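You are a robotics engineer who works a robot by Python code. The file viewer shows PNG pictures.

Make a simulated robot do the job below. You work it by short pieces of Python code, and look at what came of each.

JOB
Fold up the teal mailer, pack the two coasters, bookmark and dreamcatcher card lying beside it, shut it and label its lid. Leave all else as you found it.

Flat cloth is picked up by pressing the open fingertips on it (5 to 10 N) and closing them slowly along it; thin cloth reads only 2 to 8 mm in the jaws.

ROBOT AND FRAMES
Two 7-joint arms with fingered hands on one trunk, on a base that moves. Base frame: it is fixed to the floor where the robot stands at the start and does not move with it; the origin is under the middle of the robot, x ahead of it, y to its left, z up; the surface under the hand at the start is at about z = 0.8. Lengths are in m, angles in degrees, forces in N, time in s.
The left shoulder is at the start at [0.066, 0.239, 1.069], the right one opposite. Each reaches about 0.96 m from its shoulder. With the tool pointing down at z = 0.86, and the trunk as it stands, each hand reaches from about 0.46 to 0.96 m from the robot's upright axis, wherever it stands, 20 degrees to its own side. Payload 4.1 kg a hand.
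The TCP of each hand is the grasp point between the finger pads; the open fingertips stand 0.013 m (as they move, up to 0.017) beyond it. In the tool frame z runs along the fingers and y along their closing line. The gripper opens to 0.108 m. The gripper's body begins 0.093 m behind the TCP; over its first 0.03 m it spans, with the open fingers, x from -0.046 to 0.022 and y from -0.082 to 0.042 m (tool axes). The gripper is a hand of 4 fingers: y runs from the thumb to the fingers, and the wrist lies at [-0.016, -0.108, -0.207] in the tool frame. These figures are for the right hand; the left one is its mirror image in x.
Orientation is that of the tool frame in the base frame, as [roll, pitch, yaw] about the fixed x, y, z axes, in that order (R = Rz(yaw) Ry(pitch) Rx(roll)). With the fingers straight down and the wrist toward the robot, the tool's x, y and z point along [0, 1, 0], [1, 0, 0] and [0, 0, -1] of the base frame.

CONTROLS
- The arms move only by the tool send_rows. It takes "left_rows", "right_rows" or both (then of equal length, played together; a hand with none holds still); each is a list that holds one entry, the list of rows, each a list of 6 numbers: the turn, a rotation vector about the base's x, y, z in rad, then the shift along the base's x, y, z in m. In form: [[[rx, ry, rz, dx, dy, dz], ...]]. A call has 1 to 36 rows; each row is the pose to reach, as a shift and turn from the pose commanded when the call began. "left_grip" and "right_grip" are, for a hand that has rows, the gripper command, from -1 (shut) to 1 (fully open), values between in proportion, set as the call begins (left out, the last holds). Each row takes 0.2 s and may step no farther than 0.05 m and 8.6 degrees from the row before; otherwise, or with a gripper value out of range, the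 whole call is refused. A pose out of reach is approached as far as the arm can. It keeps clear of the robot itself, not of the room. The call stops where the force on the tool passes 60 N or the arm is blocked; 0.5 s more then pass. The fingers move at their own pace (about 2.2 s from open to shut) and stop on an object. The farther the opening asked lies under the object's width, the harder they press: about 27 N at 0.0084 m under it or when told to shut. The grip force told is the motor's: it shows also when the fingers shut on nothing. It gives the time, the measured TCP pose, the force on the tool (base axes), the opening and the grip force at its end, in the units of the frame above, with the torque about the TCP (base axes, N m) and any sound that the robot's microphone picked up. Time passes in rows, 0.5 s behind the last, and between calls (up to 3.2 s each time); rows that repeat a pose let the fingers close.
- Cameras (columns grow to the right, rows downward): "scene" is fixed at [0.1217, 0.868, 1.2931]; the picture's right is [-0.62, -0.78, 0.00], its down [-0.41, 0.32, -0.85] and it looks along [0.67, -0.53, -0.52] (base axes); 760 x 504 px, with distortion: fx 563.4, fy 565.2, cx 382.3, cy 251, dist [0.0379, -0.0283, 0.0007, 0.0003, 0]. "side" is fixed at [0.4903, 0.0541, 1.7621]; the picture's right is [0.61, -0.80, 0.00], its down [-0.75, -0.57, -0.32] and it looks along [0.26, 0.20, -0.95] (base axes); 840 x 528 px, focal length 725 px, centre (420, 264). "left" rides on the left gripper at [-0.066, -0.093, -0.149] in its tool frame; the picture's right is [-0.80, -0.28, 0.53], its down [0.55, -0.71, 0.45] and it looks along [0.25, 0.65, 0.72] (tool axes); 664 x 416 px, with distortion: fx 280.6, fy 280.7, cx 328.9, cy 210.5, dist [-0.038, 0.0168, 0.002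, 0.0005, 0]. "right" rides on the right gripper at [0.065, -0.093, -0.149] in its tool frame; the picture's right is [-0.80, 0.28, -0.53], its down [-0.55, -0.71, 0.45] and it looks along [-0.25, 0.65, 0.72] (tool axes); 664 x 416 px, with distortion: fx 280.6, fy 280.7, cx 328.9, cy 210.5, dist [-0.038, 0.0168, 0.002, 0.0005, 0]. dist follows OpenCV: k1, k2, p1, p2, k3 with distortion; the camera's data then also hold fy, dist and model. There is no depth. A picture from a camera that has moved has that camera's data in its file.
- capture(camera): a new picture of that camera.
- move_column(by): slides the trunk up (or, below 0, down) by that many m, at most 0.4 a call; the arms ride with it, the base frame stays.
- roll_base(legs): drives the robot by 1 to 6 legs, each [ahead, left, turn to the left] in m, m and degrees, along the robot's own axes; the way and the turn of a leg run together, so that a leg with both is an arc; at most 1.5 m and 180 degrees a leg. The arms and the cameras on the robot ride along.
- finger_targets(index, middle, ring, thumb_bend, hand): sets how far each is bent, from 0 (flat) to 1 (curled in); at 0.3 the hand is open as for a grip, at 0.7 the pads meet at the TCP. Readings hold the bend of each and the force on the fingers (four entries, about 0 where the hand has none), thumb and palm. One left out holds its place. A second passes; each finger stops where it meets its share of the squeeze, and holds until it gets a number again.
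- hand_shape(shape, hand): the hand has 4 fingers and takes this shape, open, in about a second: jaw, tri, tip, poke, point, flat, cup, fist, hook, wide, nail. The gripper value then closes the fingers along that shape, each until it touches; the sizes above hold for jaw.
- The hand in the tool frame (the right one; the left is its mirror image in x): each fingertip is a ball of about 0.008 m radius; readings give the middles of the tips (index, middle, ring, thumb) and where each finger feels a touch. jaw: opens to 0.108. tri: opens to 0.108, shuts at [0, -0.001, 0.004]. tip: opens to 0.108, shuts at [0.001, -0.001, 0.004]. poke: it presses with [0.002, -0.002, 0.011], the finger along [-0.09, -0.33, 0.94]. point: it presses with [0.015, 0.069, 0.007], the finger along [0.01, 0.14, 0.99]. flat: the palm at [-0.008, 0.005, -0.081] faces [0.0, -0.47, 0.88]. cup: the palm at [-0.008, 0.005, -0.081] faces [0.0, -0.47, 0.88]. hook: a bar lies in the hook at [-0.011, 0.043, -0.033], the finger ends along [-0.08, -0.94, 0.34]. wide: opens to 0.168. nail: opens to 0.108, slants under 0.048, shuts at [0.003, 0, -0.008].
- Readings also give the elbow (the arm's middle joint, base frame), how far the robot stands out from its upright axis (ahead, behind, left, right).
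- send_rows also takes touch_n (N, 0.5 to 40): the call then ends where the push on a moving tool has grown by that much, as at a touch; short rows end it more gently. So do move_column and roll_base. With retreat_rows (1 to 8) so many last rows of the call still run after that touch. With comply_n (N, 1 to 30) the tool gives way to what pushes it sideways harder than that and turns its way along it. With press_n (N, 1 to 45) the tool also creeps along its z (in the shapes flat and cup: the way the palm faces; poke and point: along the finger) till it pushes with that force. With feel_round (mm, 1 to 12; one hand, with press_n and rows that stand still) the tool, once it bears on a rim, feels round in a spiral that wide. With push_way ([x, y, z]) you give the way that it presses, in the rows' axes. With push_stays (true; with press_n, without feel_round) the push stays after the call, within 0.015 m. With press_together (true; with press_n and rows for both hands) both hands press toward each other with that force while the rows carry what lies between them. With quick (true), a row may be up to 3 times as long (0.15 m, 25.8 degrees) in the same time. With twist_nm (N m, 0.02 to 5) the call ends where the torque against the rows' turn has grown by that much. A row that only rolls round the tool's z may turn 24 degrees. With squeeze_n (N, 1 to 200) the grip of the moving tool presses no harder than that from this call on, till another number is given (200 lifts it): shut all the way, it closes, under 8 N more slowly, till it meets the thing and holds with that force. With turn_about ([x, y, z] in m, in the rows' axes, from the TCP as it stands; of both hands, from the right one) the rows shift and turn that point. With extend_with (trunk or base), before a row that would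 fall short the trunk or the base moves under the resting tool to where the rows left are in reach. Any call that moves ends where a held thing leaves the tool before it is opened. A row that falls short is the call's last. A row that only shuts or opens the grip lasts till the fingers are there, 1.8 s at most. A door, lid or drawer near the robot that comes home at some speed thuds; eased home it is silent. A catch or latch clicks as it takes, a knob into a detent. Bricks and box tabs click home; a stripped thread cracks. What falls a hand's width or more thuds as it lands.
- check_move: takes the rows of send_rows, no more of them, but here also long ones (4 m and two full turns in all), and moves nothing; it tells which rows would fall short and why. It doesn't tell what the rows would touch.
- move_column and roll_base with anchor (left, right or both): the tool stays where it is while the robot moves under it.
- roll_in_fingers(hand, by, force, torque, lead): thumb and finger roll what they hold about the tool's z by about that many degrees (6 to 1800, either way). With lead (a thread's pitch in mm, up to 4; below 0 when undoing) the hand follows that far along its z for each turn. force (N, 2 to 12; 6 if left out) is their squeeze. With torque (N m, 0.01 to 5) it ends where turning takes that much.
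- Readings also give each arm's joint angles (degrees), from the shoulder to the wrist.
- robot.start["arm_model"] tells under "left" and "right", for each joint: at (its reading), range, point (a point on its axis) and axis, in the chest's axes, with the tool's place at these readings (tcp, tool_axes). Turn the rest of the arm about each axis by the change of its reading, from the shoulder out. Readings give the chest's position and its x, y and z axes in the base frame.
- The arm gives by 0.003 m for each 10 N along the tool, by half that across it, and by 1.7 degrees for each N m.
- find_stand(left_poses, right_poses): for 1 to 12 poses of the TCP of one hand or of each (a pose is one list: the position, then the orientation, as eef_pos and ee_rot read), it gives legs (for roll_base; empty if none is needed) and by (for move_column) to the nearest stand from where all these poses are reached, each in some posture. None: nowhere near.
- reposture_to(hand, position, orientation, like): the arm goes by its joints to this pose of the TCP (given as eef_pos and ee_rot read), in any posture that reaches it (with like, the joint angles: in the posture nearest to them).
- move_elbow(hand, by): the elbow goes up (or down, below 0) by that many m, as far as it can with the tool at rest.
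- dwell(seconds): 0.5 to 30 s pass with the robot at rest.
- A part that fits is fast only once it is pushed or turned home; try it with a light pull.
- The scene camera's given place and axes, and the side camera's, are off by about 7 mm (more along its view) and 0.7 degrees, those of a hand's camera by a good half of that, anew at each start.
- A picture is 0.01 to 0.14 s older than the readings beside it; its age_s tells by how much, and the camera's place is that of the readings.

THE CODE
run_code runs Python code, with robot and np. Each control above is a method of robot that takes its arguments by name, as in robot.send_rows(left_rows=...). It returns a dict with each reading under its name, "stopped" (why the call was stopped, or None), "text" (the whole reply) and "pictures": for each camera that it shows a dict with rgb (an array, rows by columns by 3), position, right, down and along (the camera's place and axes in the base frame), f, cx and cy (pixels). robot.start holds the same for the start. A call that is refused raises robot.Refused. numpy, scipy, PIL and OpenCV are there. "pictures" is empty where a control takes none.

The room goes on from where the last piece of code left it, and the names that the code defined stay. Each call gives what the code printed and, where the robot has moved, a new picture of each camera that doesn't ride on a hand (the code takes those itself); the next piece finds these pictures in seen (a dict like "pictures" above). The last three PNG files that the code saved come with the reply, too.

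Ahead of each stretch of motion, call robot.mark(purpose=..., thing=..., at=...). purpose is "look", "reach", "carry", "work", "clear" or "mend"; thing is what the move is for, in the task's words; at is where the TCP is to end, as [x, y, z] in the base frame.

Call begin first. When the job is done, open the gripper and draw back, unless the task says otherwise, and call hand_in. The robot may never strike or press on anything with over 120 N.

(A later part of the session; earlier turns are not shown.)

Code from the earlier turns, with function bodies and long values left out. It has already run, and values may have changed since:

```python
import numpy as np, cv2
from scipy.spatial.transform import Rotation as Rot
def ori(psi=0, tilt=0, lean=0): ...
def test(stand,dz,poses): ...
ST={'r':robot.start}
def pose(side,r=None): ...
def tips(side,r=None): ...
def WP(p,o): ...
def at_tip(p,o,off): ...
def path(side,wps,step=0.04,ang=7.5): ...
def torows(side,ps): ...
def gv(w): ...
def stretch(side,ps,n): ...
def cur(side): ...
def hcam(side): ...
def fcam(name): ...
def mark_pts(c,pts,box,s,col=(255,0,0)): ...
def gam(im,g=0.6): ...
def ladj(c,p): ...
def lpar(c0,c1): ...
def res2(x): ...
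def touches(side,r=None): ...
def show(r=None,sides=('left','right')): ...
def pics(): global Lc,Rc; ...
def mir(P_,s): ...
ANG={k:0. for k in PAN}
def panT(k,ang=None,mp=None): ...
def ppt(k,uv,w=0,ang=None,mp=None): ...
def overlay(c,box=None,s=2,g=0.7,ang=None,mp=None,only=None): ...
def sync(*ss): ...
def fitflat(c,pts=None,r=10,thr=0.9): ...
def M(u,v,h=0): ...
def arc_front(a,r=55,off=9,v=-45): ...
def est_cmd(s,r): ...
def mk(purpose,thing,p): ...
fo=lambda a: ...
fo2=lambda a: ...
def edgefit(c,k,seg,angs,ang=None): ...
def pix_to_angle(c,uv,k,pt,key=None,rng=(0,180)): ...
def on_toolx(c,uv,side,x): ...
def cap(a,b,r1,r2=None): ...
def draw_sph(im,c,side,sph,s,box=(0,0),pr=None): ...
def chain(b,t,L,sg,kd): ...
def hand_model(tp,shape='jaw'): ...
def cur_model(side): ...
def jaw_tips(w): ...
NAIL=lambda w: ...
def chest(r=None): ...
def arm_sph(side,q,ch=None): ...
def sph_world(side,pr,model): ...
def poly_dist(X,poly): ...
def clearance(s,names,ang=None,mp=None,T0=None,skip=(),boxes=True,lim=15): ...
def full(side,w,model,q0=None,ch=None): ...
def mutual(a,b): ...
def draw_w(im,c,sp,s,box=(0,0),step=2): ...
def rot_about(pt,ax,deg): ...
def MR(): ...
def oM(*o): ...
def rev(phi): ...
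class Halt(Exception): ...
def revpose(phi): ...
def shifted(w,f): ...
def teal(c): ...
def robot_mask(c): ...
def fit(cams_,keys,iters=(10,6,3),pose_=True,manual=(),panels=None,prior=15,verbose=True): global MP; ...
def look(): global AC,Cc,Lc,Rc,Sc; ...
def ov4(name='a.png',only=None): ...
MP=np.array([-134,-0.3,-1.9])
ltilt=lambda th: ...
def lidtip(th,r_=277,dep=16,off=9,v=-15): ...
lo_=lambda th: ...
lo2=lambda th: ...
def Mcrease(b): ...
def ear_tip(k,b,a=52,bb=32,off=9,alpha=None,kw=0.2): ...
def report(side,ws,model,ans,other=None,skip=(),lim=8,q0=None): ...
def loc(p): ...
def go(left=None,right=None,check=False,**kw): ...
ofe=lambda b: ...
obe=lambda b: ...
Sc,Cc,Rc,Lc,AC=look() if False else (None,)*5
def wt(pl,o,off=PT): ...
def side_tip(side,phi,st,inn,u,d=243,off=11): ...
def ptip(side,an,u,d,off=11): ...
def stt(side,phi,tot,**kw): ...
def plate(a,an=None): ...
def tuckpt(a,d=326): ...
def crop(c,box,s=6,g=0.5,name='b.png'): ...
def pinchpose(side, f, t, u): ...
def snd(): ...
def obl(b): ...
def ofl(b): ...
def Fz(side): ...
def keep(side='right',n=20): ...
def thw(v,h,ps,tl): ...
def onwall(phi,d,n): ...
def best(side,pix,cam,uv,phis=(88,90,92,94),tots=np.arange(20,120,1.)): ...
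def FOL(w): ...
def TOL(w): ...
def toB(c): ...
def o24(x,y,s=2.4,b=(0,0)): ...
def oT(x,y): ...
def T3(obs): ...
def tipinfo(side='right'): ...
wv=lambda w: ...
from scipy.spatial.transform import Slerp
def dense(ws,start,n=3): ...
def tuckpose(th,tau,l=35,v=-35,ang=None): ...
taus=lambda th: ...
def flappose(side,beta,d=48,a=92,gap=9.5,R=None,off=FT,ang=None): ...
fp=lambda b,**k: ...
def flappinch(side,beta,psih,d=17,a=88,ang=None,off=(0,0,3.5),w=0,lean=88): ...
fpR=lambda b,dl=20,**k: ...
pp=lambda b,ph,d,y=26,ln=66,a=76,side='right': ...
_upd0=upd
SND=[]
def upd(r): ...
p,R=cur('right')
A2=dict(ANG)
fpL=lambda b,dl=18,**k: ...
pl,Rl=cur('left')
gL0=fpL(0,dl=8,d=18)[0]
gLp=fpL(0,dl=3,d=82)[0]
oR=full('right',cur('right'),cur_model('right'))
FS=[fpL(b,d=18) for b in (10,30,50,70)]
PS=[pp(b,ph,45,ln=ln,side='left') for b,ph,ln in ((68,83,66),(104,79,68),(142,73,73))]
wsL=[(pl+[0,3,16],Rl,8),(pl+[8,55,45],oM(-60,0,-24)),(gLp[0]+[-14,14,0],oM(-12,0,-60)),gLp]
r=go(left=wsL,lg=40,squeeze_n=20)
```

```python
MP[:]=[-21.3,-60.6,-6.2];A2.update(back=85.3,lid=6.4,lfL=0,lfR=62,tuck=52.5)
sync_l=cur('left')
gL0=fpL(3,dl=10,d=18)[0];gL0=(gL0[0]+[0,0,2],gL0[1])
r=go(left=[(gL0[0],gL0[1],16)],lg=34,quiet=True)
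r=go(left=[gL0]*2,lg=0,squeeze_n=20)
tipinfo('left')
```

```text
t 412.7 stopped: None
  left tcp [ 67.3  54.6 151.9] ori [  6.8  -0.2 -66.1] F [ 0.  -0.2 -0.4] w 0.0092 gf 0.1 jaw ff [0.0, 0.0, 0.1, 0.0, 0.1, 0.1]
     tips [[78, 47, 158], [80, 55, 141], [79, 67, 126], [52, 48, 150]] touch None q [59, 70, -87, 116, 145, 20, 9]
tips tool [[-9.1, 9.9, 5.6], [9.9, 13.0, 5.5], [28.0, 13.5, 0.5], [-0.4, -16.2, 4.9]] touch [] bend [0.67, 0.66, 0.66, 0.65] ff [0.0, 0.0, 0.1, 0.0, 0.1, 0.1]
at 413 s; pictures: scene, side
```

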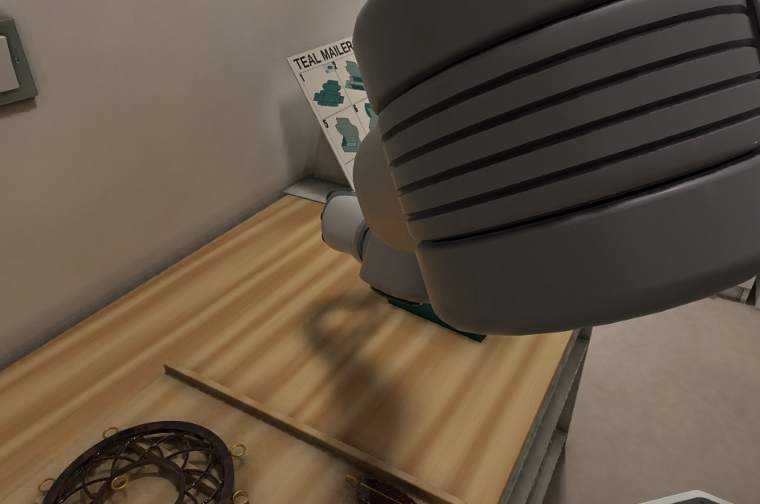

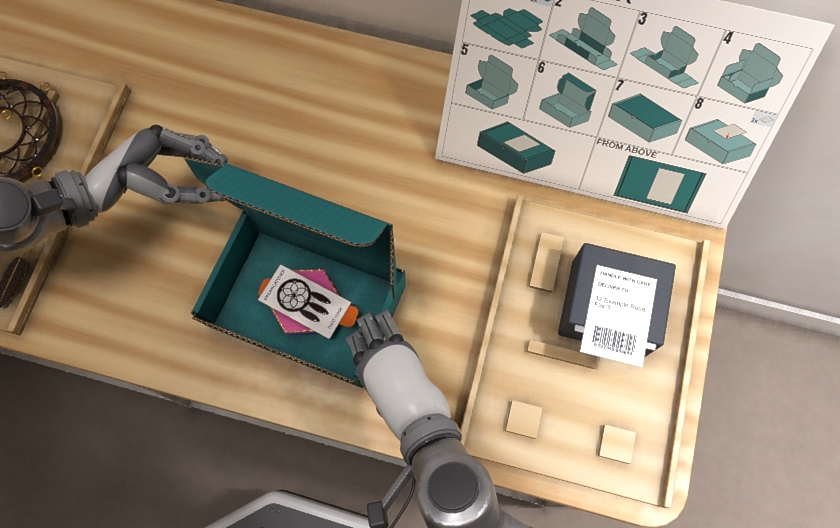

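```python
r=go(left=[gL0]*3);tipinfo('left');print(ST['r']['left_elbow'])
FS=[fpL(b,dl=dl,d=18) for b,dl in ((8,14),(15,16),(22,17),(30,18),(38,18),(46,18),(54,18),(62,17),(70,16))]
oR=full('right',cur('right'),cur_model('right'))
report('left',[f[0] for f in FS],hand_model(jaw_tips(2)),[f[1] for f in FS],other=oR,lim=-8)
PS=[pp(b,ph,45,ln=ln,side='left') for b,ph,ln in ((68,83,66),(104,79,68),(142,73,73))]
go(left=[f[0] for f in FS+PS],check=True)
```

```text
t 414.4 stopped: None
  left tcp [ 67.5  54.1 152.1] ori [  6.7   0.  -65.9] F [ 0.7 -0.8  0.5] w 0.0 gf 20.2 jaw ff [12.0, 4.3, 2.8, 0.0, 18.1, 0.1]
     tips [[71, 48, 155], [72, 55, 142], [72, 66, 127], [58, 50, 151]] touch [[67.6, 49.2, 154.8], [66.6, 55.0, 142.7], [66.5, 65.8, 126.4], [63.7, 49.3, 151.9]] q [59, 70, -87, 116, 145, 20, 9]
tips tool [[-5.3, 2.7, 4.5], [9.5, 4.7, 4.0], [27.5, 5.9, 0.4], [-0.2, -9.9, 3.1]] touch [[-4.5, -0.5, 3.4], [9.0, -0.8, 2.9], [28.2, 0.3, -0.2], [-1.6, -4.3, 4.1]] bend [0.7, 0.71, 0.7, 0.69] ff [12.0, 4.3, 2.8, 0.0, 18.1, 0.1]
[0.2186, 0.7356, 1.2358]
0 [ 65  54 149] {} ('thumbtip', 'middle', 219) [119  33   5] 
1 [ 63  53 149] {} ('thumbtip', 'middle', 216) [123  47   2] 
2 [ 60  52 148] {} ('thumbtip', 'middle', 214) [125  61   4] 
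3 [ 57  51 148] {} ('thumbtip', 'middle', 212) [127  73   3] SHORT 0.011
4 [ 55  50 148] {} ('thumb', 'middle', 208) [128  72 -31] SHORT 0.010
5 [ 52  48 148] {} ('arm', 'index', 182) [128  83 -33] 
6 [ 50  46 148] {} ('arm', 'index', 151) [128  93 -33] 
7 [ 49  44 148] {} ('arm', 'index', 123) [127 101 -34] 
8 [ 47  41 148] {} ('arm', 'index', 95) [124 108 -34] 
20 rows: left hand would fall short: row 8, 9, 10, 11, 12, 13, 14, 15, 16, 17, 18, 19 (row 8: joint 5 at its end (1 is at the shoulder); short by 0.002 m and 4.0 degrees; another posture of the arm reaches the last pose; with extend_with the robot looks for a place from which the rows are in reach)
at 414 s; pictures: scene, side
```

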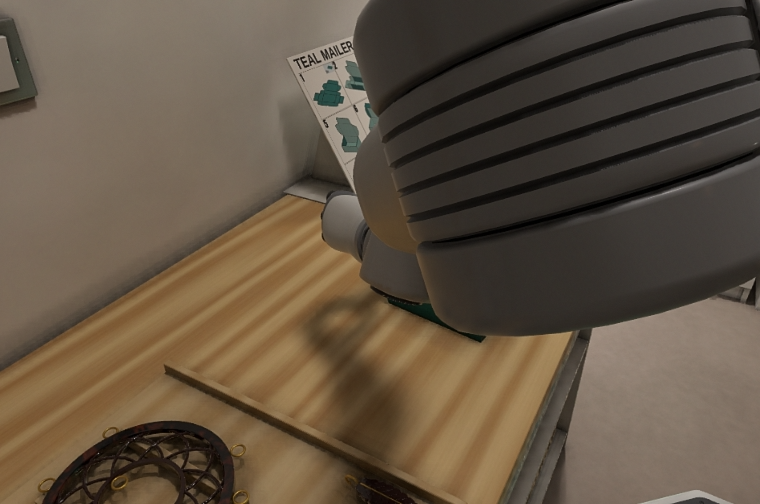

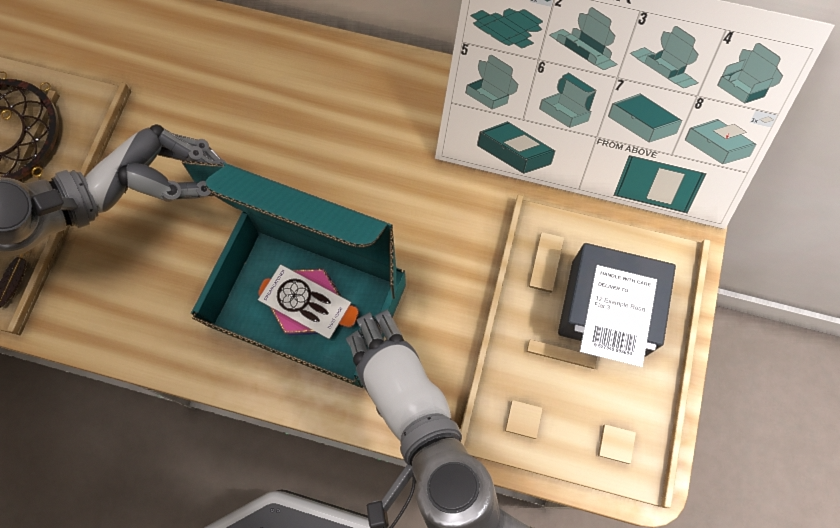

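```python
for ln in (84,76,70,58,50):
    F_=[flappinch('left',b,b+dl,lean=ln,a=78,d=18) for b,dl in ((3,10),(8,14),(15,16),(22,17),(30,18),(38,18),(46,18),(54,18),(62,17),(70,16))]
    P_=[pp(b,ph,45,ln=ln,side='left') for b,ph in ((68,83),(104,79),(142,73))]
    print(ln,end=' ');go(left=[f[0] for f in F_+P_],check=True)
```

```text
84 22 rows: every row is in reach
76 21 rows: every row is in reach
70 20 rows: every row is in reach
58 21 rows: left hand would fall short: row 8, 9, 10, 11, 12, 13, 14, 15, 16, 17, 18, 19, 20, 21 (row 8: joint 5 at its end (1 is at the shoulder); short by 0.002 m and 5.0 degrees; another posture of the arm reaches the last pose; with extend_with the robot looks for a place from which the rows are in reach)
50 22 rows: left hand would fall short: row 7, 8, 9, 10, 11, 12, 13, 14, 15, 16, 17, 18, 19, 20, 21, 22 (row 7: joint 3, 5 at its end (1 is at the shoulder); short by 0.001 m and 4.0 degrees; another posture of the arm reaches the last pose; with extend_with the robot looks for a place from which the rows are in reach)
at 414 s; pictures: scene, side
```

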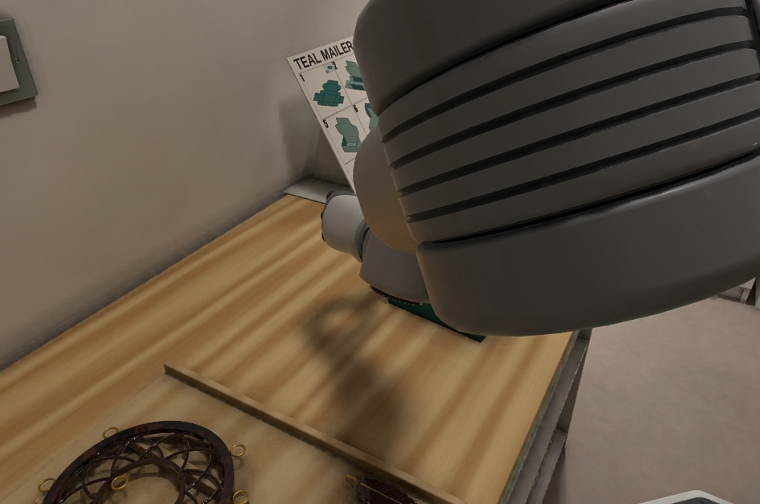

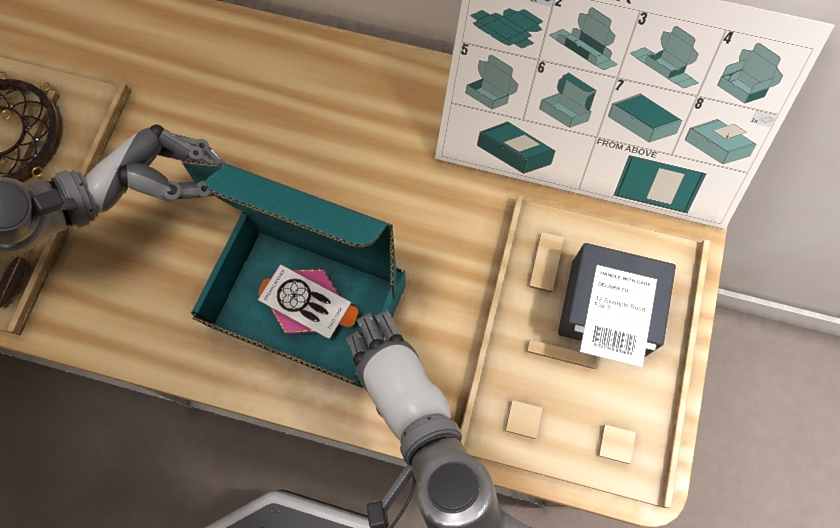

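```python
FS=[flappinch('left',b,b+dl,lean=ln,a=80.5,d=18.5) for b,dl,ln in ((8,13,67),(15,15,68.5),(22,17,70),(30,18,71),(38,18,72),(46,18,73),(54,18,73),(62,17,73),(70,16,73))]
rc=go(left=[f[0] for f in FS],check=True)
assert rc['text'].startswith('every')
mk('work','left lid flap of the mailer',FS[-1][0][0])
r=go(left=[f[0] for f in FS],held=True)
show();tipinfo('left')
look()
ANG.update(A2);ANG['lfL']=70
fit(AC,['lid','lfL'],iters=(8,5,3),pose_=False)
fit(AC,['back','lid','tuck','lfR','lfL'],iters=(5,3))
ov4()
```

```text
16 rows: every row is in reach
t 418.1 stopped: None
  left tcp [ 45.5  40.8 150.4] ori [ 79.9   0.1 -72.7] F [0.8 2.3 1.5] w 0.0 gf 19.8 jaw ff [10.3, 5.9, 3.0, 0.0, 17.1, 0.0]
     tips [[54, 43, 158], [47, 46, 140], [38, 51, 125], [47, 33, 151]] touch [[51.5, 39.0, 157.7], [45.5, 40.9, 140.2], [35.9, 44.6, 124.4], [48.4, 36.8, 149.7]] q [37, 34, -63, 124, 149, 115, -17]
t 418.1 stopped: None
  left tcp [ 45.5  40.8 150.4] ori [ 79.9   0.1 -72.7] F [0.8 2.3 1.5] w 0.0 gf 19.8 jaw ff [10.3, 5.9, 3.0, 0.0, 17.1, 0.0]
     tips [[54, 43, 158], [47, 46, 140], [38, 51, 125], [47, 33, 151]] touch [[51.5, 39.0, 157.7], [45.5, 40.9, 140.2], [35.9, 44.6, 124.4], [48.4, 36.8, 149.7]] q [37, 34, -63, 124, 149, 115, -17]
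  right tcp [ -73.2 -179.2   68.5] ori [46.6 28.5 -8.7] F [ 0.7  1.1 20.7] w 0.0359 gf 0.1 wide ff [0.1, 21.2, 0.0, 0.0, 0.0, 0.0]
     tips [[-62, -155, 75], [-49, -169, 79], [-40, -183, 85], [-86, -197, 53]] touch [None, [-50.4, -164.1, 69.9], None, None] q [30, 57, -81, 122, -38, -37, 82]
tips tool [[-10.0, 4.0, 5.4], [9.4, 5.6, 4.0], [27.1, 8.2, -1.3], [-1.4, -7.8, 2.7]] touch [[-8.8, -0.7, 3.8], [9.8, 0.1, 3.0], [27.8, 2.0, -1.9], [-0.4, -3.4, 3.6]] bend [0.69, 0.7, 0.7, 0.69] ff [10.3, 5.9, 3.0, 0.0, 17.1, 0.0]
MP [-21.3 -60.6  -6.2] {'lid': (7.2, 112), 'lfL': (76.9, 44)} n 881 med 0.72
MP [-18.6 -60.5  -6.3] {'back': (90.2, 45), 'lid': (1.1, 97), 'tuck': (53.5, 147), 'lfR': (61.1, 28), 'lfL': (82.3, 39)} n 911 med 0.84
at 418 s; pictures: scene, side, a.png
```

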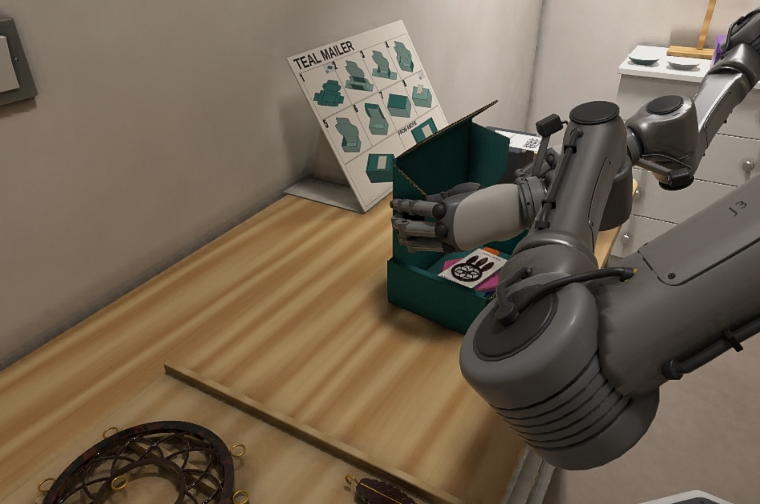

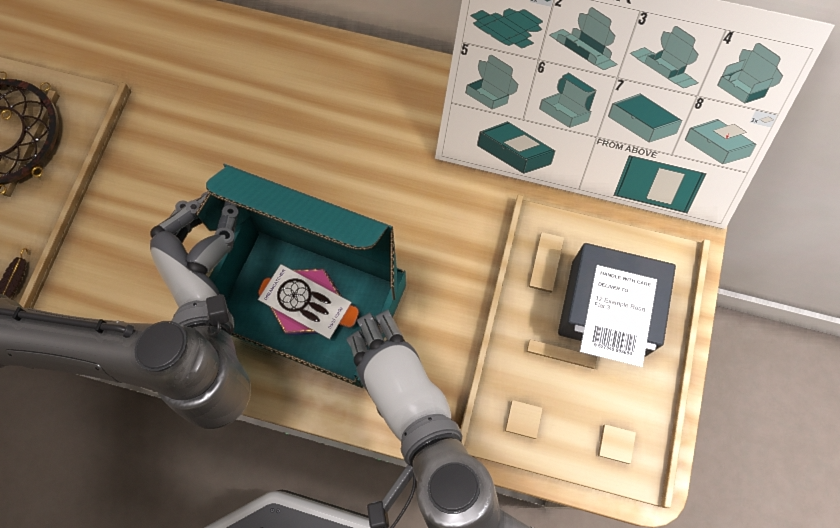

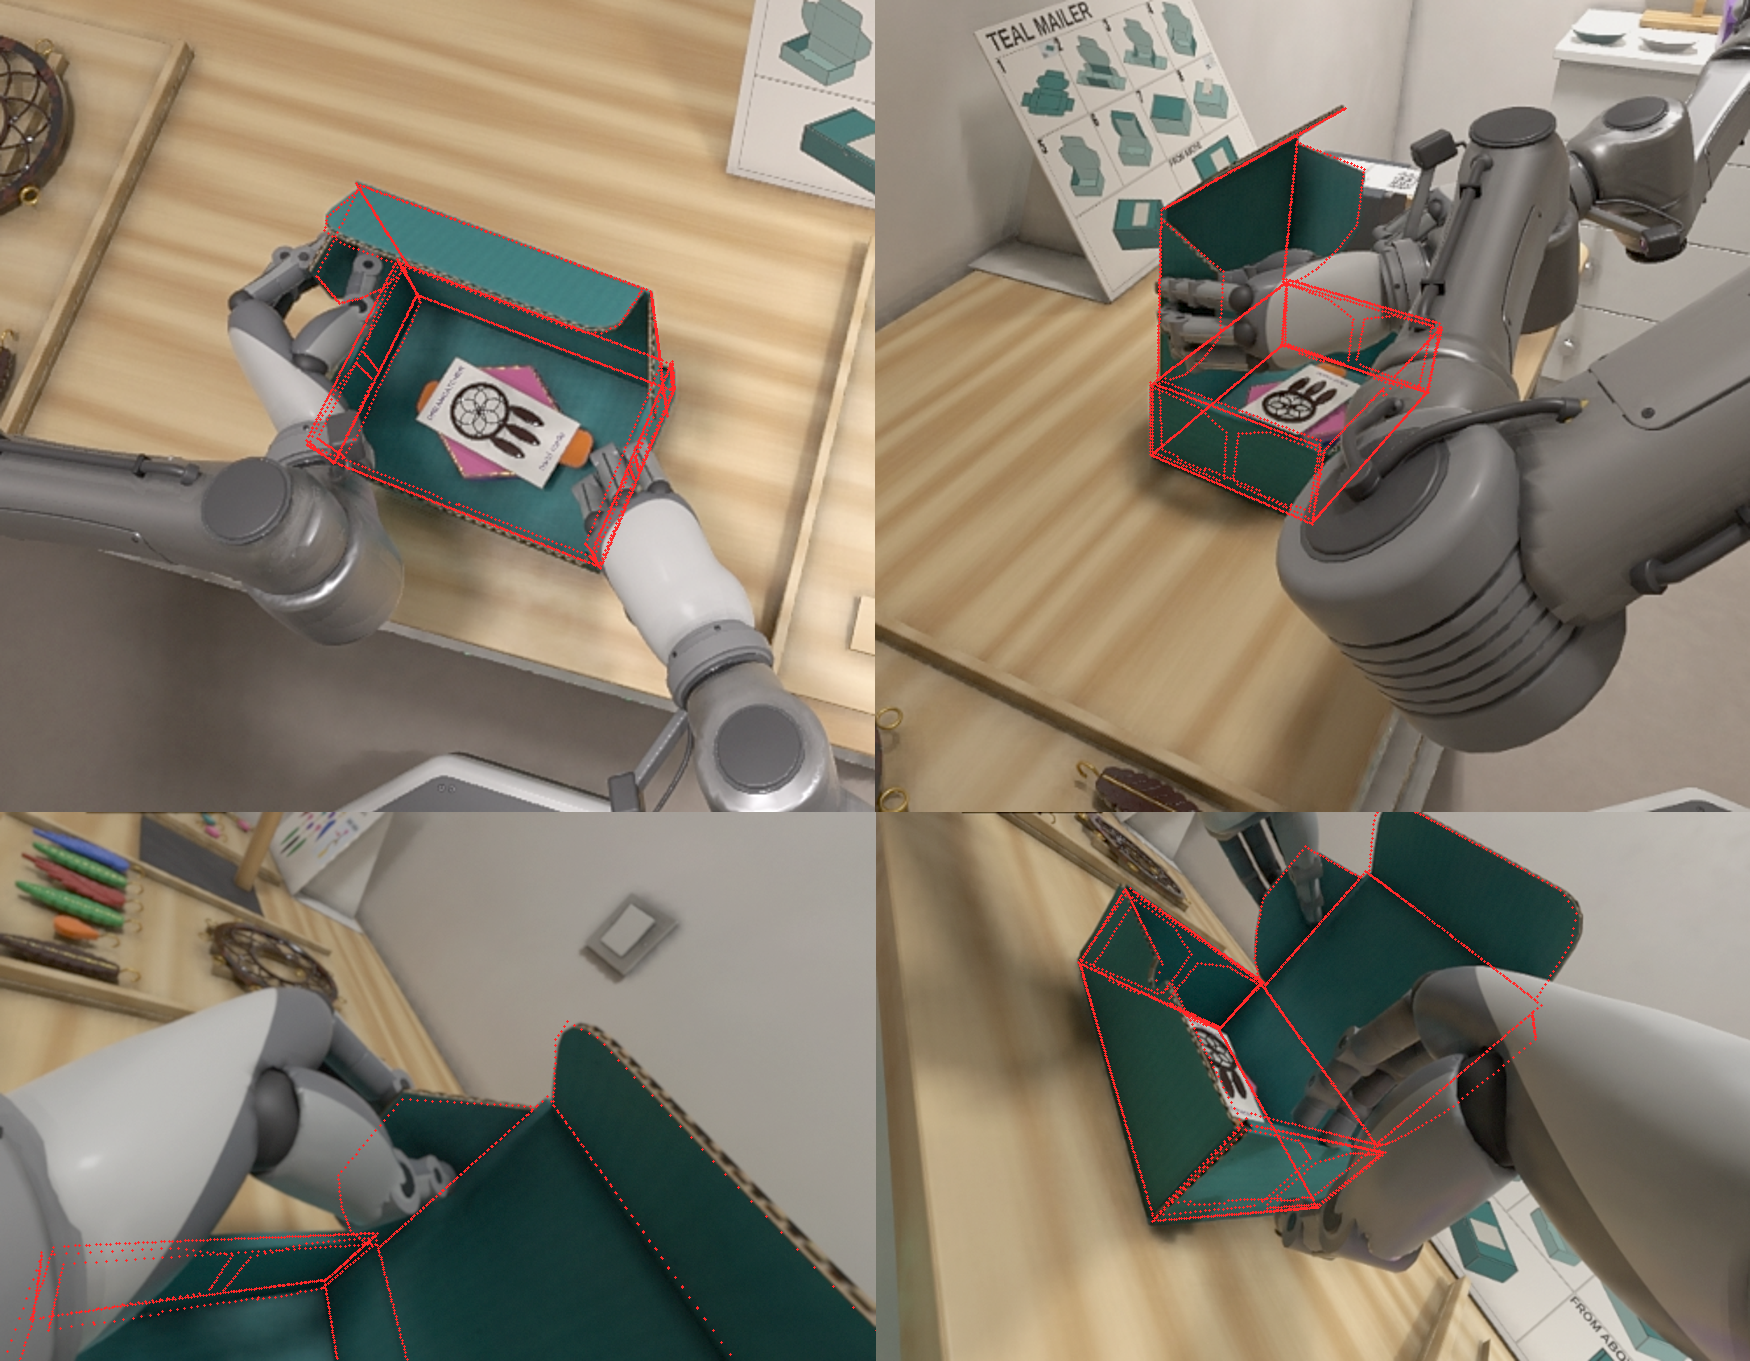

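```python
PS=[pp(b,ph,d,ln=74,side='left',a=78) for b,ph,d in ((58,82,40),(70,80,45),(82,78,45),(94,76,45),(106,74,45),(118,72,45),(130,70,45),(141,68,45))]
report('left',[f[0] for f in PS[::2]+PS[-1:]],hand_model(jaw_tips(36)),[f[1] for f in PS[::2]+PS[-1:]],other=oR,lim=22)
rc=go(left=[f[0] for f in PS],check=True)
assert rc['text'].startswith('every')
p,R=cur('left')
r=go(left=[(p,R)],lg=36,quiet=True)
mk('work','left lid flap of the mailer',PS[-1][0][0])
r=go(left=[(f[0][0],f[0][1],10) for f in PS])
show();tipinfo('left')
look()
ANG.update(A2);ANG['lfL']=140
fit(AC,['lid','lfL'],iters=(8,5,3),pose_=False)
ov4()
```

```text
0 [ 36  39 156] {'index/lfL': -1, 'indextip/lfL': 0, 'middle/lfL': 6, 'middletip/lfL': -2, 'ring/lfL': 2, 'ringtip/lfL': -5} ('arm', 'index', 119) [126 111 -16] 
1 [ 19  28 156] {'index/lfL': 7, 'indextip/lfL': -2, 'middle/lfL': 14, 'middletip/lfL': -1, 'ring/lfL': 14, 'ringtip/lfL': -1} ('wrist', 'index', 133) [129 110 -16] 
2 [ 13  10 156] {'index/lfL': 11, 'indextip/lfL': -5, 'middle/lfL': 18, 'middletip/lfL': -1, 'ring/lfL': 21, 'ringtip/lfL': 3} ('wrist', 'index', 132) [130 108 -16] 
3 [ 14  -8 156] {'index/lfL': 11, 'indextip/lfL': -6, 'middle/lfL': 17, 'middletip/lfL': -1, 'ringtip/lfL': 7} ('thumb', 'middle', 125) [130 104 -16] 
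4 [ 18 -15 156] {'index/lfL': 10, 'indextip/lfL': -7, 'middle/lfL': 14, 'middletip/lfL': -1, 'ringtip/lfL': 8} ('thumb', 'middle', 120) [129 102 -16] 
8 rows: every row is in reach
t 423.3 stopped: None
  left tcp [ 18.4 -15.  155.2] ori [ 62.    0.3 -74. ] F [-0.2  0.5 -0.5] w 0.0357 gf 0.1 jaw ff [1.7, 0.0, 0.1, 0.0, 0.0, 0.1]
     tips [[35, 3, 162], [32, 7, 144], [25, 11, 130], [8, -39, 153]] touch [[44.0, -1.6, 164.0], None, None, None] q [26, 33, -58, 130, 144, 95, -28]
t 423.3 stopped: None
  left tcp [ 18.4 -15.  155.2] ori [ 62.    0.3 -74. ] F [-0.2  0.5 -0.5] w 0.0357 gf 0.1 jaw ff [1.7, 0.0, 0.1, 0.0, 0.0, 0.1]
     tips [[35, 3, 162], [32, 7, 144], [25, 11, 130], [8, -39, 153]] touch [[44.0, -1.6, 164.0], None, None, None] q [26, 33, -58, 130, 144, 95, -28]
  right tcp [ -72.5 -180.4   68.4] ori [46.5 28.5 -8.7] F [ 0.5 -0.6 21.2] w 0.0358 gf 0.1 wide ff [0.1, 20.9, 0.0, 0.1, 0.0, 0.1]
     tips [[-61, -156, 75], [-49, -171, 79], [-39, -184, 85], [-86, -198, 53]] touch [None, [-50.4, -167.1, 69.6], None, None] q [30, 57, -81, 122, -38, -37, 82]
tips tool [[-8.2, 23.6, 3.8], [10.1, 25.3, 4.7], [26.5, 25.9, 0.6], [1.6, -26.3, 2.2]] touch [[-12.8, 23.9, 13.3], None, None, None] bend [0.58, 0.57, 0.57, 0.56] ff [1.7, 0.0, 0.1, 0.0, 0.0, 0.1]
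MP [-18.6 -60.5  -6.3] {'lid': (-0.4, 75), 'lfL': (-29.5, 19)} n 860 med 0.97
at 423 s; pictures: scene, side, a.png
```

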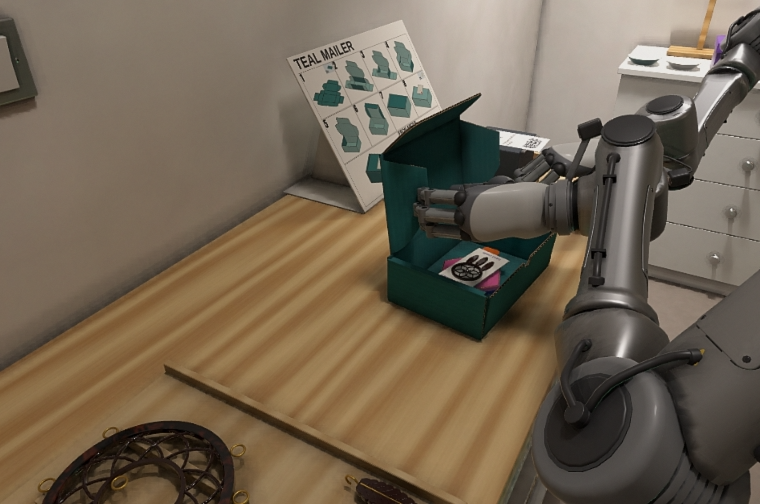

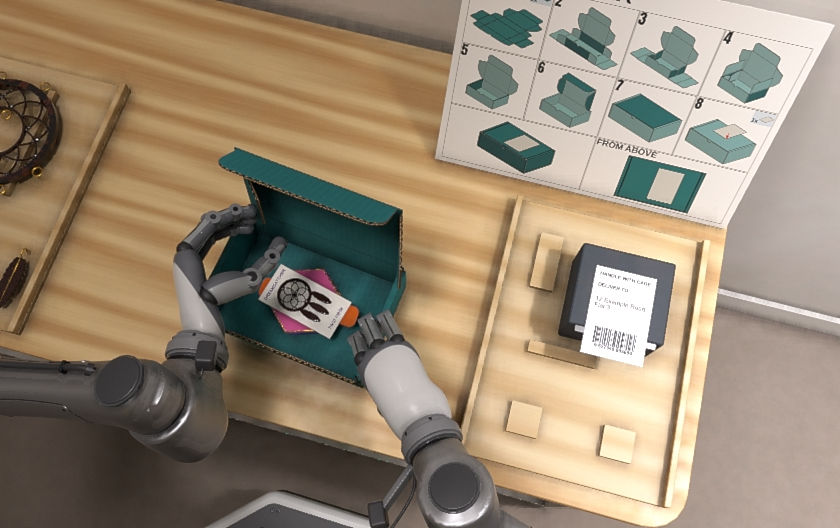

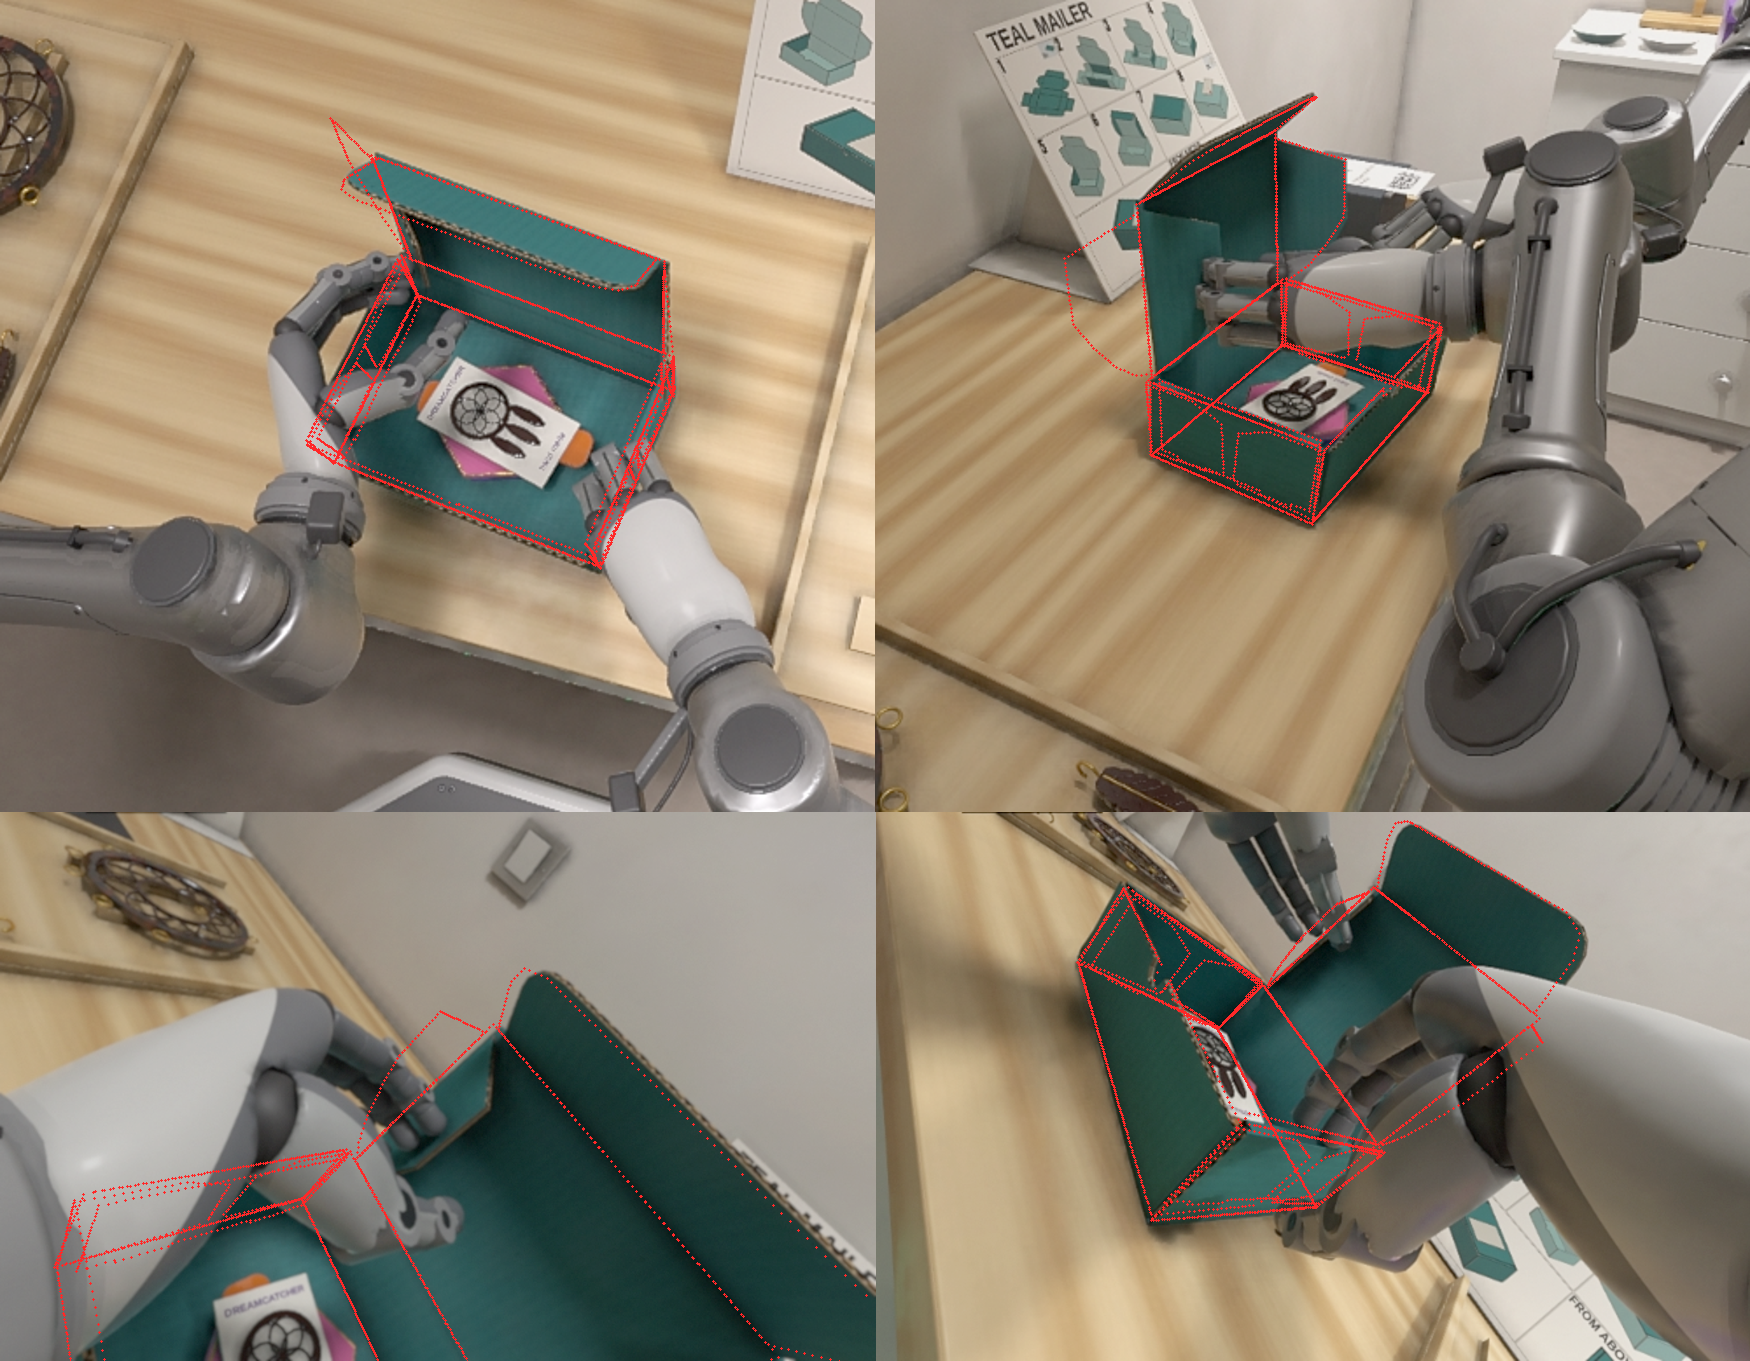

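```python
o=full('left',cur('left'),cur_model('left'));print(type(o),[ (type(x).__name__,np.shape(x)) for x in o])
MP[:]=[-21.0,-60.6,-6.2]
A4=dict(A2);A4.update(back=86,lid=5.5,lfL=61,lfR=62,tuck=53)
def lidang(phi,back=86,**k):
    a=dict(A4);a.update(back=back,lid=90+phi-back,**k);return a
def lidpt(an,n,a,v): return ppt('lid',(143.5+a,v),n,an)[0]
def solve2(o1,p1,o2,p2,zdes):
    d=o1-o2;d/=np.linalg.norm(d);D=p1-p2;D/=np.linalg.norm(D)
    z=np.array([0,0,1.]);z=z-d*(z@d);z/=np.linalg.norm(z);Z=zdes-D*(zdes@D);Z/=np.linalg.norm(Z)
    R=np.c_[D,Z,np.cross(D,Z)]@np.c_[d,z,np.cross(d,z)].T
    return (p1+p2)/2-R@((o1+o2)/2),R
wC=62
def poseC(side,phi,out=0,up=0,back=86,tv=104.5,zn=0.0):
    s=-1 if side=='right' else 1;an=lidang(phi,back)
    tp=jaw_tips(wC)*np.array([-s,1,1])
    f=lidpt(an,0.7,157+up,s*(78+out));t=lidpt(an,38,95+up,s*(tv+out))
    z=lidpt(an,zn,-0.39,-s*0.92)-lidpt(an,0,0,0)
    return solve2(tp[1],f,tp[3],t,z)
def boxd(S,lo,hi):
    d=np.maximum(np.maximum(np.array(lo)-S[:,:3],S[:,:3]-np.array(hi)),0);return np.linalg.norm(d,axis=1)-S[:,3]
ROOM={'disp':((28,-512,0),(142,-392,82)),'label':((-9,-492,79),(30,-415,83)),'rtray':((-157,-568,0),(205,-299,21)),'ltray':((-160,296,0),(300,800,45)),'table':((-183,-590,-50),(500,900,-1)),'card':((236,-585,0),(400,-165,330))}
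def room(side,ws,model,lim=40):
    q=None
    for i,w in enumerate(ws):
        o=full(side,w[:2],model,q);S=np.array(o[0]);q=o[2]
        res={}
        for k,(lo,hi) in ROOM.items():
            d=boxd(S,lo,hi);j=d.argmin()
            if d[j]<lim: res[k+'/'+o[1][j]]=int(d[j])
        print(i,np.round(w[0]).astype(int),res,np.round(q).astype(int) if np.ndim(q) else q,[np.round(x,3) for x in o[3:]])
print(np.round(poseC('right',2)[1],2),np.round(poseC('right',52)[1],2),sep='\n')
```

```text
<class 'tuple'> [('ndarray', (229, 4)), ('list', (229,)), ('ndarray', (7,)), ('float64', ())]
[[-0.9  0.4  0.1]
 [ 0.3  0.3  0.9]
 [ 0.3  0.9 -0.4]]
[[-0.8 -0.4  0.4]
 [ 0.2  0.4  0.9]
 [-0.5  0.8 -0.2]]
at 423 s; pictures: none, as the robot has not moved
```

```python
pl,Rl=cur('left');pr,Rr=cur('right')
bl=[pp(b,ph,d,ln=74,side='left',a=78)[0] for b,ph,d in ((120,68,45),(98,68,46),(68,66,50))]
cL=poseC('left',1.5,out=52,up=10);cR=poseC('right',1.5,out=52,up=10)
def mid(a,b,t,dp=(0,0,0)):
    s=Slerp([0,1],Rot.from_matrix(np.array([a[1],b[1]])));return (a[0]+(b[0]-a[0])*t+np.array(dp),s(t).as_matrix())
l3=(bl[2][0]+[-42,10,2],bl[2][1])
wsL=[(bl[0][0],bl[0][1],9),(bl[1][0],bl[1][1],9),(bl[2][0],bl[2][1],12),(l3[0],l3[1],20),mid(l3,cL,0.5,(-32,30,0)),cL]
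r1=(pr+[-3,-3,18],Rr)
wsR=[(r1[0],r1[1],9),mid(r1,cR,0.45,(-30,-32,0)),cR]
mC=hand_model(jaw_tips(wC))
print('L');report('left',dense(wsL[3:],wsL[2][:2],3),mC,A4,lim=14)
print('R');report('right',dense(wsR[1:],r1,3),mC,A4,lim=14)
for side in ('left','right'):
    ws=[poseC(side,1.5,out=52,up=10),poseC(side,1.5,up=6)]+[poseC(side,ph) for ph in (2,20,36,54)]
    print(side);room(side,ws,mC,60)
    ans=[lidang(1.5),lidang(1.5,lfL=100,lfR=100)]+[lidang(ph,lfL=100,lfR=100) for ph in (2,20,36,54)]
    report(side,ws[2::3],mC,ans[2::3],lim=12)
go(left=wsL+[poseC('left',1.5,up=6)]+[poseC('left',ph) for ph in (2,20,36,54)],check=True)
go(right=wsR+[poseC('right',1.5,up=6)]+[poseC('right',ph) for ph in (2,20,36,54)],check=True)
```

```text
L
0 [ -1  46 156] {'index/lfL': 12, 'indextip/lfL': 0, 'middletip/lfL': 1, 'ringtip/lfL': 7}  [136  89 -23] 
1 [-15  49 157] {'indextip/lfL': 4, 'middletip/lfL': 10}  [138  90 -23] 
2 [-29  52 158] {}  [140  91 -23] 
3 [-28  67 166] {}  [139  74 -17] 
4 [-26  81 175] {}  [135  58  -7] 
5 [-25  95 183] {}  [128  47  10] 
6 [ -2  90 191] {}  [116  44  30] 
7 [ 21  84 200] {}  [102  52  47] 
8 [ 44  78 208] {}  [86 64 57] 
R
0 [ -71 -197   99] {'ring/lfR': 7, 'ringtip/lfR': 7}  [122 -23  91] 
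1 [ -68 -212  119] {'ring/lfR': 10, 'ringtip/lfR': 10}  [117  -4  98] 
2 [ -65 -227  138] {}  [113  13  96] 
3 [ -39 -221  161] {'indextip/lfR': 8, 'middletip/lfR': 2}  [107  25  94] 
4 [ -13 -216  185] {}  [99 35 93] 
5 [  13 -210  208] {}  [91 44 92] 
left
0 [ 44  78 208] {} [ 51  62 -91  86  33  65  54] [np.float64(0.0)]
1 [ 38  27 204] {} [ 51  59 -89  91  34  58  51] [np.float64(0.0)]
2 [ 38  27 198] {} [ 51  59 -89  90  34  59  50] [np.float64(0.0)]
3 [ -1  31 182] {'ltray/arm': 48} [ 45  59 -86  92  28  64  33] [np.float64(0.0)]
4 [-29  34 159] {'ltray/arm': 21, 'table/arm': 50} [ 40  58 -84  90  22  69  18] [np.float64(0.0)]
5 [-52  36 125] {'ltray/arm': -10, 'table/arm': 10} [ 36  55 -83  84  14  76   2] [np.float64(0.0)]
0 [ 38  27 198] {'middletip/lid': 4, 'ringtip/lid': 7, 'index/tuck': 4, 'indextip/tuck': -6, 'middletip/tuck': 0, 'ringtip/tuck': 7, 'thumbtip/lfL': -2}  [90 60 48] 
1 [-52  36 125] {'middletip/lid': 4, 'ringtip/lid': 7, 'index/tuck': 4, 'indextip/tuck': -6, 'middletip/tuck': 0, 'ringtip/tuck': 7, 'thumbtip/stripL': 12, 'thumbtip/lfL': -2, 'arm/rimL': 9}  [85 76  0] 
right
0 [  13 -210  208] {'disp/arm': 57, 'label/arm': 25, 'rtray/arm': 56} [ 16  39 -31  92 -25  44  91] [np.float64(0.0)]
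1 [  18 -159  204] {'disp/arm': 54, 'label/arm': 37, 'rtray/arm': 48} [ 18  35 -35  91 -28  39  91] [np.float64(0.0)]
2 [  17 -159  198] {'disp/arm': 53, 'label/arm': 35, 'rtray/arm': 43} [ 18  34 -35  91 -28  40  90] [np.float64(0.0)]
3 [ -21 -154  182] {'label/arm': 46, 'rtray/arm': 21, 'table/arm': 42} [ 12  30 -31  92 -32  48  73] [np.float64(0.0)]
4 [ -49 -151  159] {'label/wrist': 46, 'rtray/arm': -2, 'table/arm': 19} [  8  27 -29  91 -36  56  56] [np.float64(0.0)]
5 [ -72 -149  125] {'label/arm': 44, 'rtray/arm': -37, 'table/arm': -15} [  6  24 -27  86 -40  67  37] [np.float64(0.0)]
0 [  17 -159  198] {'middletip/lid': 4, 'ringtip/lid': 7, 'index/tuck': 4, 'indextip/tuck': -6, 'middletip/tuck': 0, 'ringtip/tuck': 7, 'thumbtip/lfR': -2}  [91 40 90] 
1 [ -72 -149  125] {'middletip/lid': 4, 'ringtip/lid': 7, 'index/tuck': 4, 'indextip/tuck': -6, 'middletip/tuck': 0, 'ringtip/tuck': 7, 'thumbtip/stripR': 12, 'thumbtip/lfR': -2, 'arm/table': -14, 'cam/rimR': 0, 'arm/rimR': 7, 'arm/trayR': -22}  [86 67 37] 
38 rows: every row is in reach
23 rows: every row is in reach
at 423 s; pictures: scene, side
```

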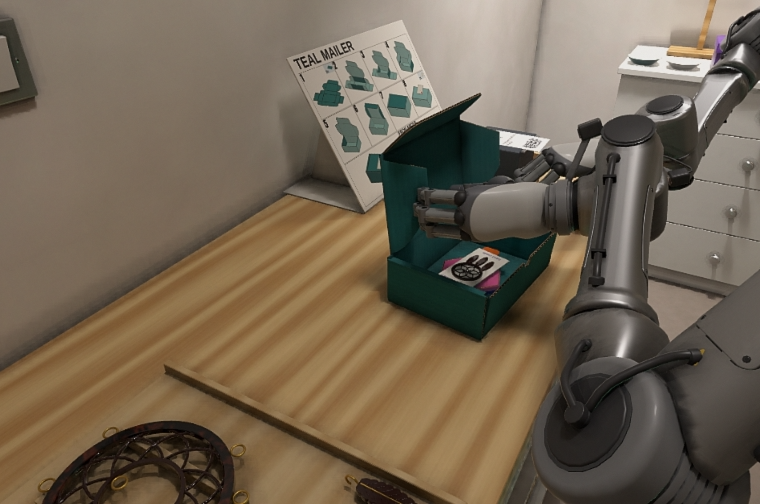

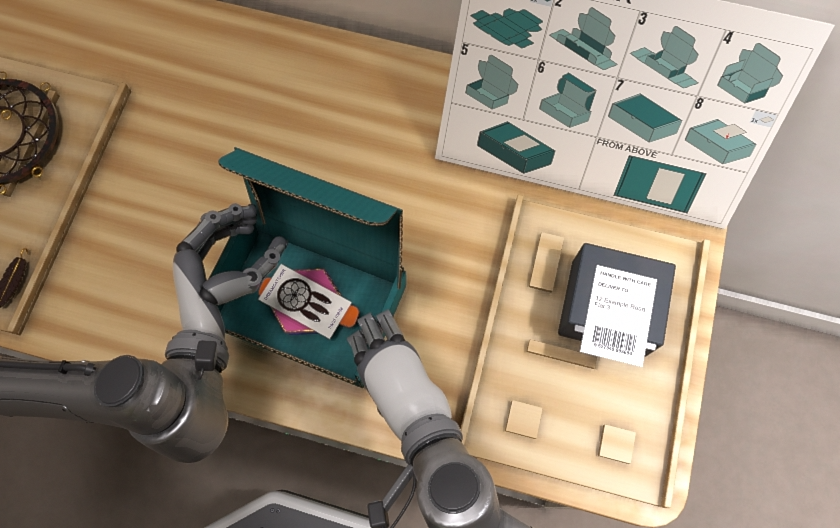

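```python
def poseC(side,phi,out=0,up=0,back=86,tv=104.5,zn=0.3,fv=50,ta=100,tn=36,ret=False):
    s=-1 if side=='right' else 1;an=lidang(phi,back)
    f=lidpt(an,0.7,157+up,s*(fv+out));t=lidpt(an,tn,ta+up,s*(tv+out))
    w=np.linalg.norm(f-t)-16.3
    tp=jaw_tips(w)*np.array([-s,1,1])
    z=lidpt(an,zn,-0.7,-s*0.7)-lidpt(an,0,0,0)
    P=solve2(tp[1],f,tp[3],t,z)
    return (P,w) if ret else P
for fv,zn in ((50,0),(50,0.3),(50,0.6),(35,0.0),(35,0.3)):
    print('fv',fv,'zn',zn,'w',round(poseC('right',2,fv=fv,zn=zn,ret=True)[1]))
    mC=hand_model(jaw_tips(poseC('right',2,fv=fv,zn=zn,ret=True)[1]))
    for side in ('right',):
        ws=[poseC(side,1.5,out=52,up=10,fv=fv,zn=zn)]+[poseC(side,ph,fv=fv,zn=zn) for ph in (2,28,54)]
        room(side,ws,mC,70)
        report(side,ws[-1:],mC,[lidang(54,lfL=100,lfR=100)],lim=9)
```

```text
fv 50 zn 0 w 70
0 [  15 -195  211] {} [ 31  57 -52 101 -24  27  93] [np.float64(0.0)]
1 [  19 -143  201] {} [ 34  51 -56 101 -27  21  93] [np.float64(0.0)]
2 [ -35 -138  174] {} [ 17  45 -45 108 -39  22  68] [np.float64(0.0)]
3 [ -72 -133  127] {'rtray/arm': 16, 'table/arm': 33} [  2  33 -35 104 -46  35  36] [np.float64(0.0)]
0 [ -72 -133  127] {'middletip/lid': 4, 'index/tuck': 4, 'indextip/tuck': -9, 'middletip/tuck': -1, 'ringtip/tuck': 9, 'thumbtip/lfR': -2}  [103  41  43] 
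fv 50 zn 0.3 w 70
0 [  15 -197  212] {'disp/arm': 66, 'label/arm': 58} [ 36  54 -56  90 -15  44  94] [np.float64(0.0)]
1 [  20 -145  202] {'disp/arm': 57, 'label/arm': 55} [ 38  48 -58  90 -17  39  94] [np.float64(0.0)]
2 [ -35 -139  176] {'label/arm': 66} [ 26  48 -51 100 -28  35  72] [np.float64(0.0)]
3 [ -72 -135  128] {'rtray/arm': 38, 'table/arm': 60} [ 14  43 -46 102 -38  38  46] [np.float64(0.0)]
0 [ -72 -135  128] {'middletip/lid': 4, 'ringtip/lid': 8, 'index/tuck': 8, 'indextip/tuck': -6, 'middletip/tuck': -1, 'ringtip/tuck': 8, 'thumbtip/lfR': -2}  [100  46  56] 
fv 50 zn 0.6 w 70
0 [  17 -198  212] {'disp/arm': 35, 'label/arm': 33} [ 41  49 -61  79  -9  60  97] [np.float64(0.0)]
1 [  21 -147  202] {'disp/arm': 27, 'label/arm': 34} [ 42  44 -62  78 -10  55  96] [np.float64(0.0)]
2 [ -34 -141  177] {'disp/arm': 49, 'label/arm': 39} [ 34  47 -57  91 -22  49  76] [np.float64(0.0)]
3 [ -72 -136  129] {'label/arm': 56, 'rtray/arm': 54} [ 25  47 -54  97 -33  45  54] [np.float64(0.0)]
0 [ -72 -136  129] {'middletip/lid': 4, 'ringtip/lid': 6, 'indextip/tuck': -3, 'middletip/tuck': -1, 'ringtip/tuck': 6, 'thumbtip/lfR': -2}  [95 50 61] 
fv 35 zn 0.0 w 80
0 [  15 -188  211] {} [ 42  61 -64 103 -19  24  91] [np.float64(0.0)]
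1 [  20 -136  201] {} [ 45  55 -68 102 -21  19  93] [np.float64(0.0)]
2 [ -34 -130  174] {} [ 27  52 -56 111 -36  12  70] [np.float64(0.0)]
3 [ -72 -126  127] {'rtray/arm': 39, 'table/arm': 56} [  6  38 -43 109 -48  22  39] [np.float64(0.0)]
0 [ -72 -126  127] {'middletip/lid': 4, 'index/tuck': 3, 'indextip/tuck': -9, 'middletip/tuck': -1, 'thumb/lfR': 7, 'thumbtip/lfR': -3}  [107  31  50] 
fv 35 zn 0.3 w 80
0 [  16 -189  212] {} [ 46  57 -67  91 -12  43  94] [np.float64(0.0)]
1 [  21 -137  202] {} [ 47  51 -69  90 -13  38  95] [np.float64(0.0)]
2 [ -34 -132  176] {} [ 35  53 -62 104 -25  27  74] [np.float64(0.0)]
3 [ -72 -127  128] {'rtray/arm': 62} [ 20  48 -54 107 -38  25  49] [np.float64(0.0)]
0 [ -72 -127  128] {'middletip/lid': 4, 'ringtip/lid': 8, 'index/tuck': 8, 'indextip/tuck': -6, 'middletip/tuck': -1, 'ringtip/tuck': 8, 'thumb/lfR': 7, 'thumbtip/lfR': -3}  [105  34  63]
at 423 s; pictures: none, as the robot has not moved
```

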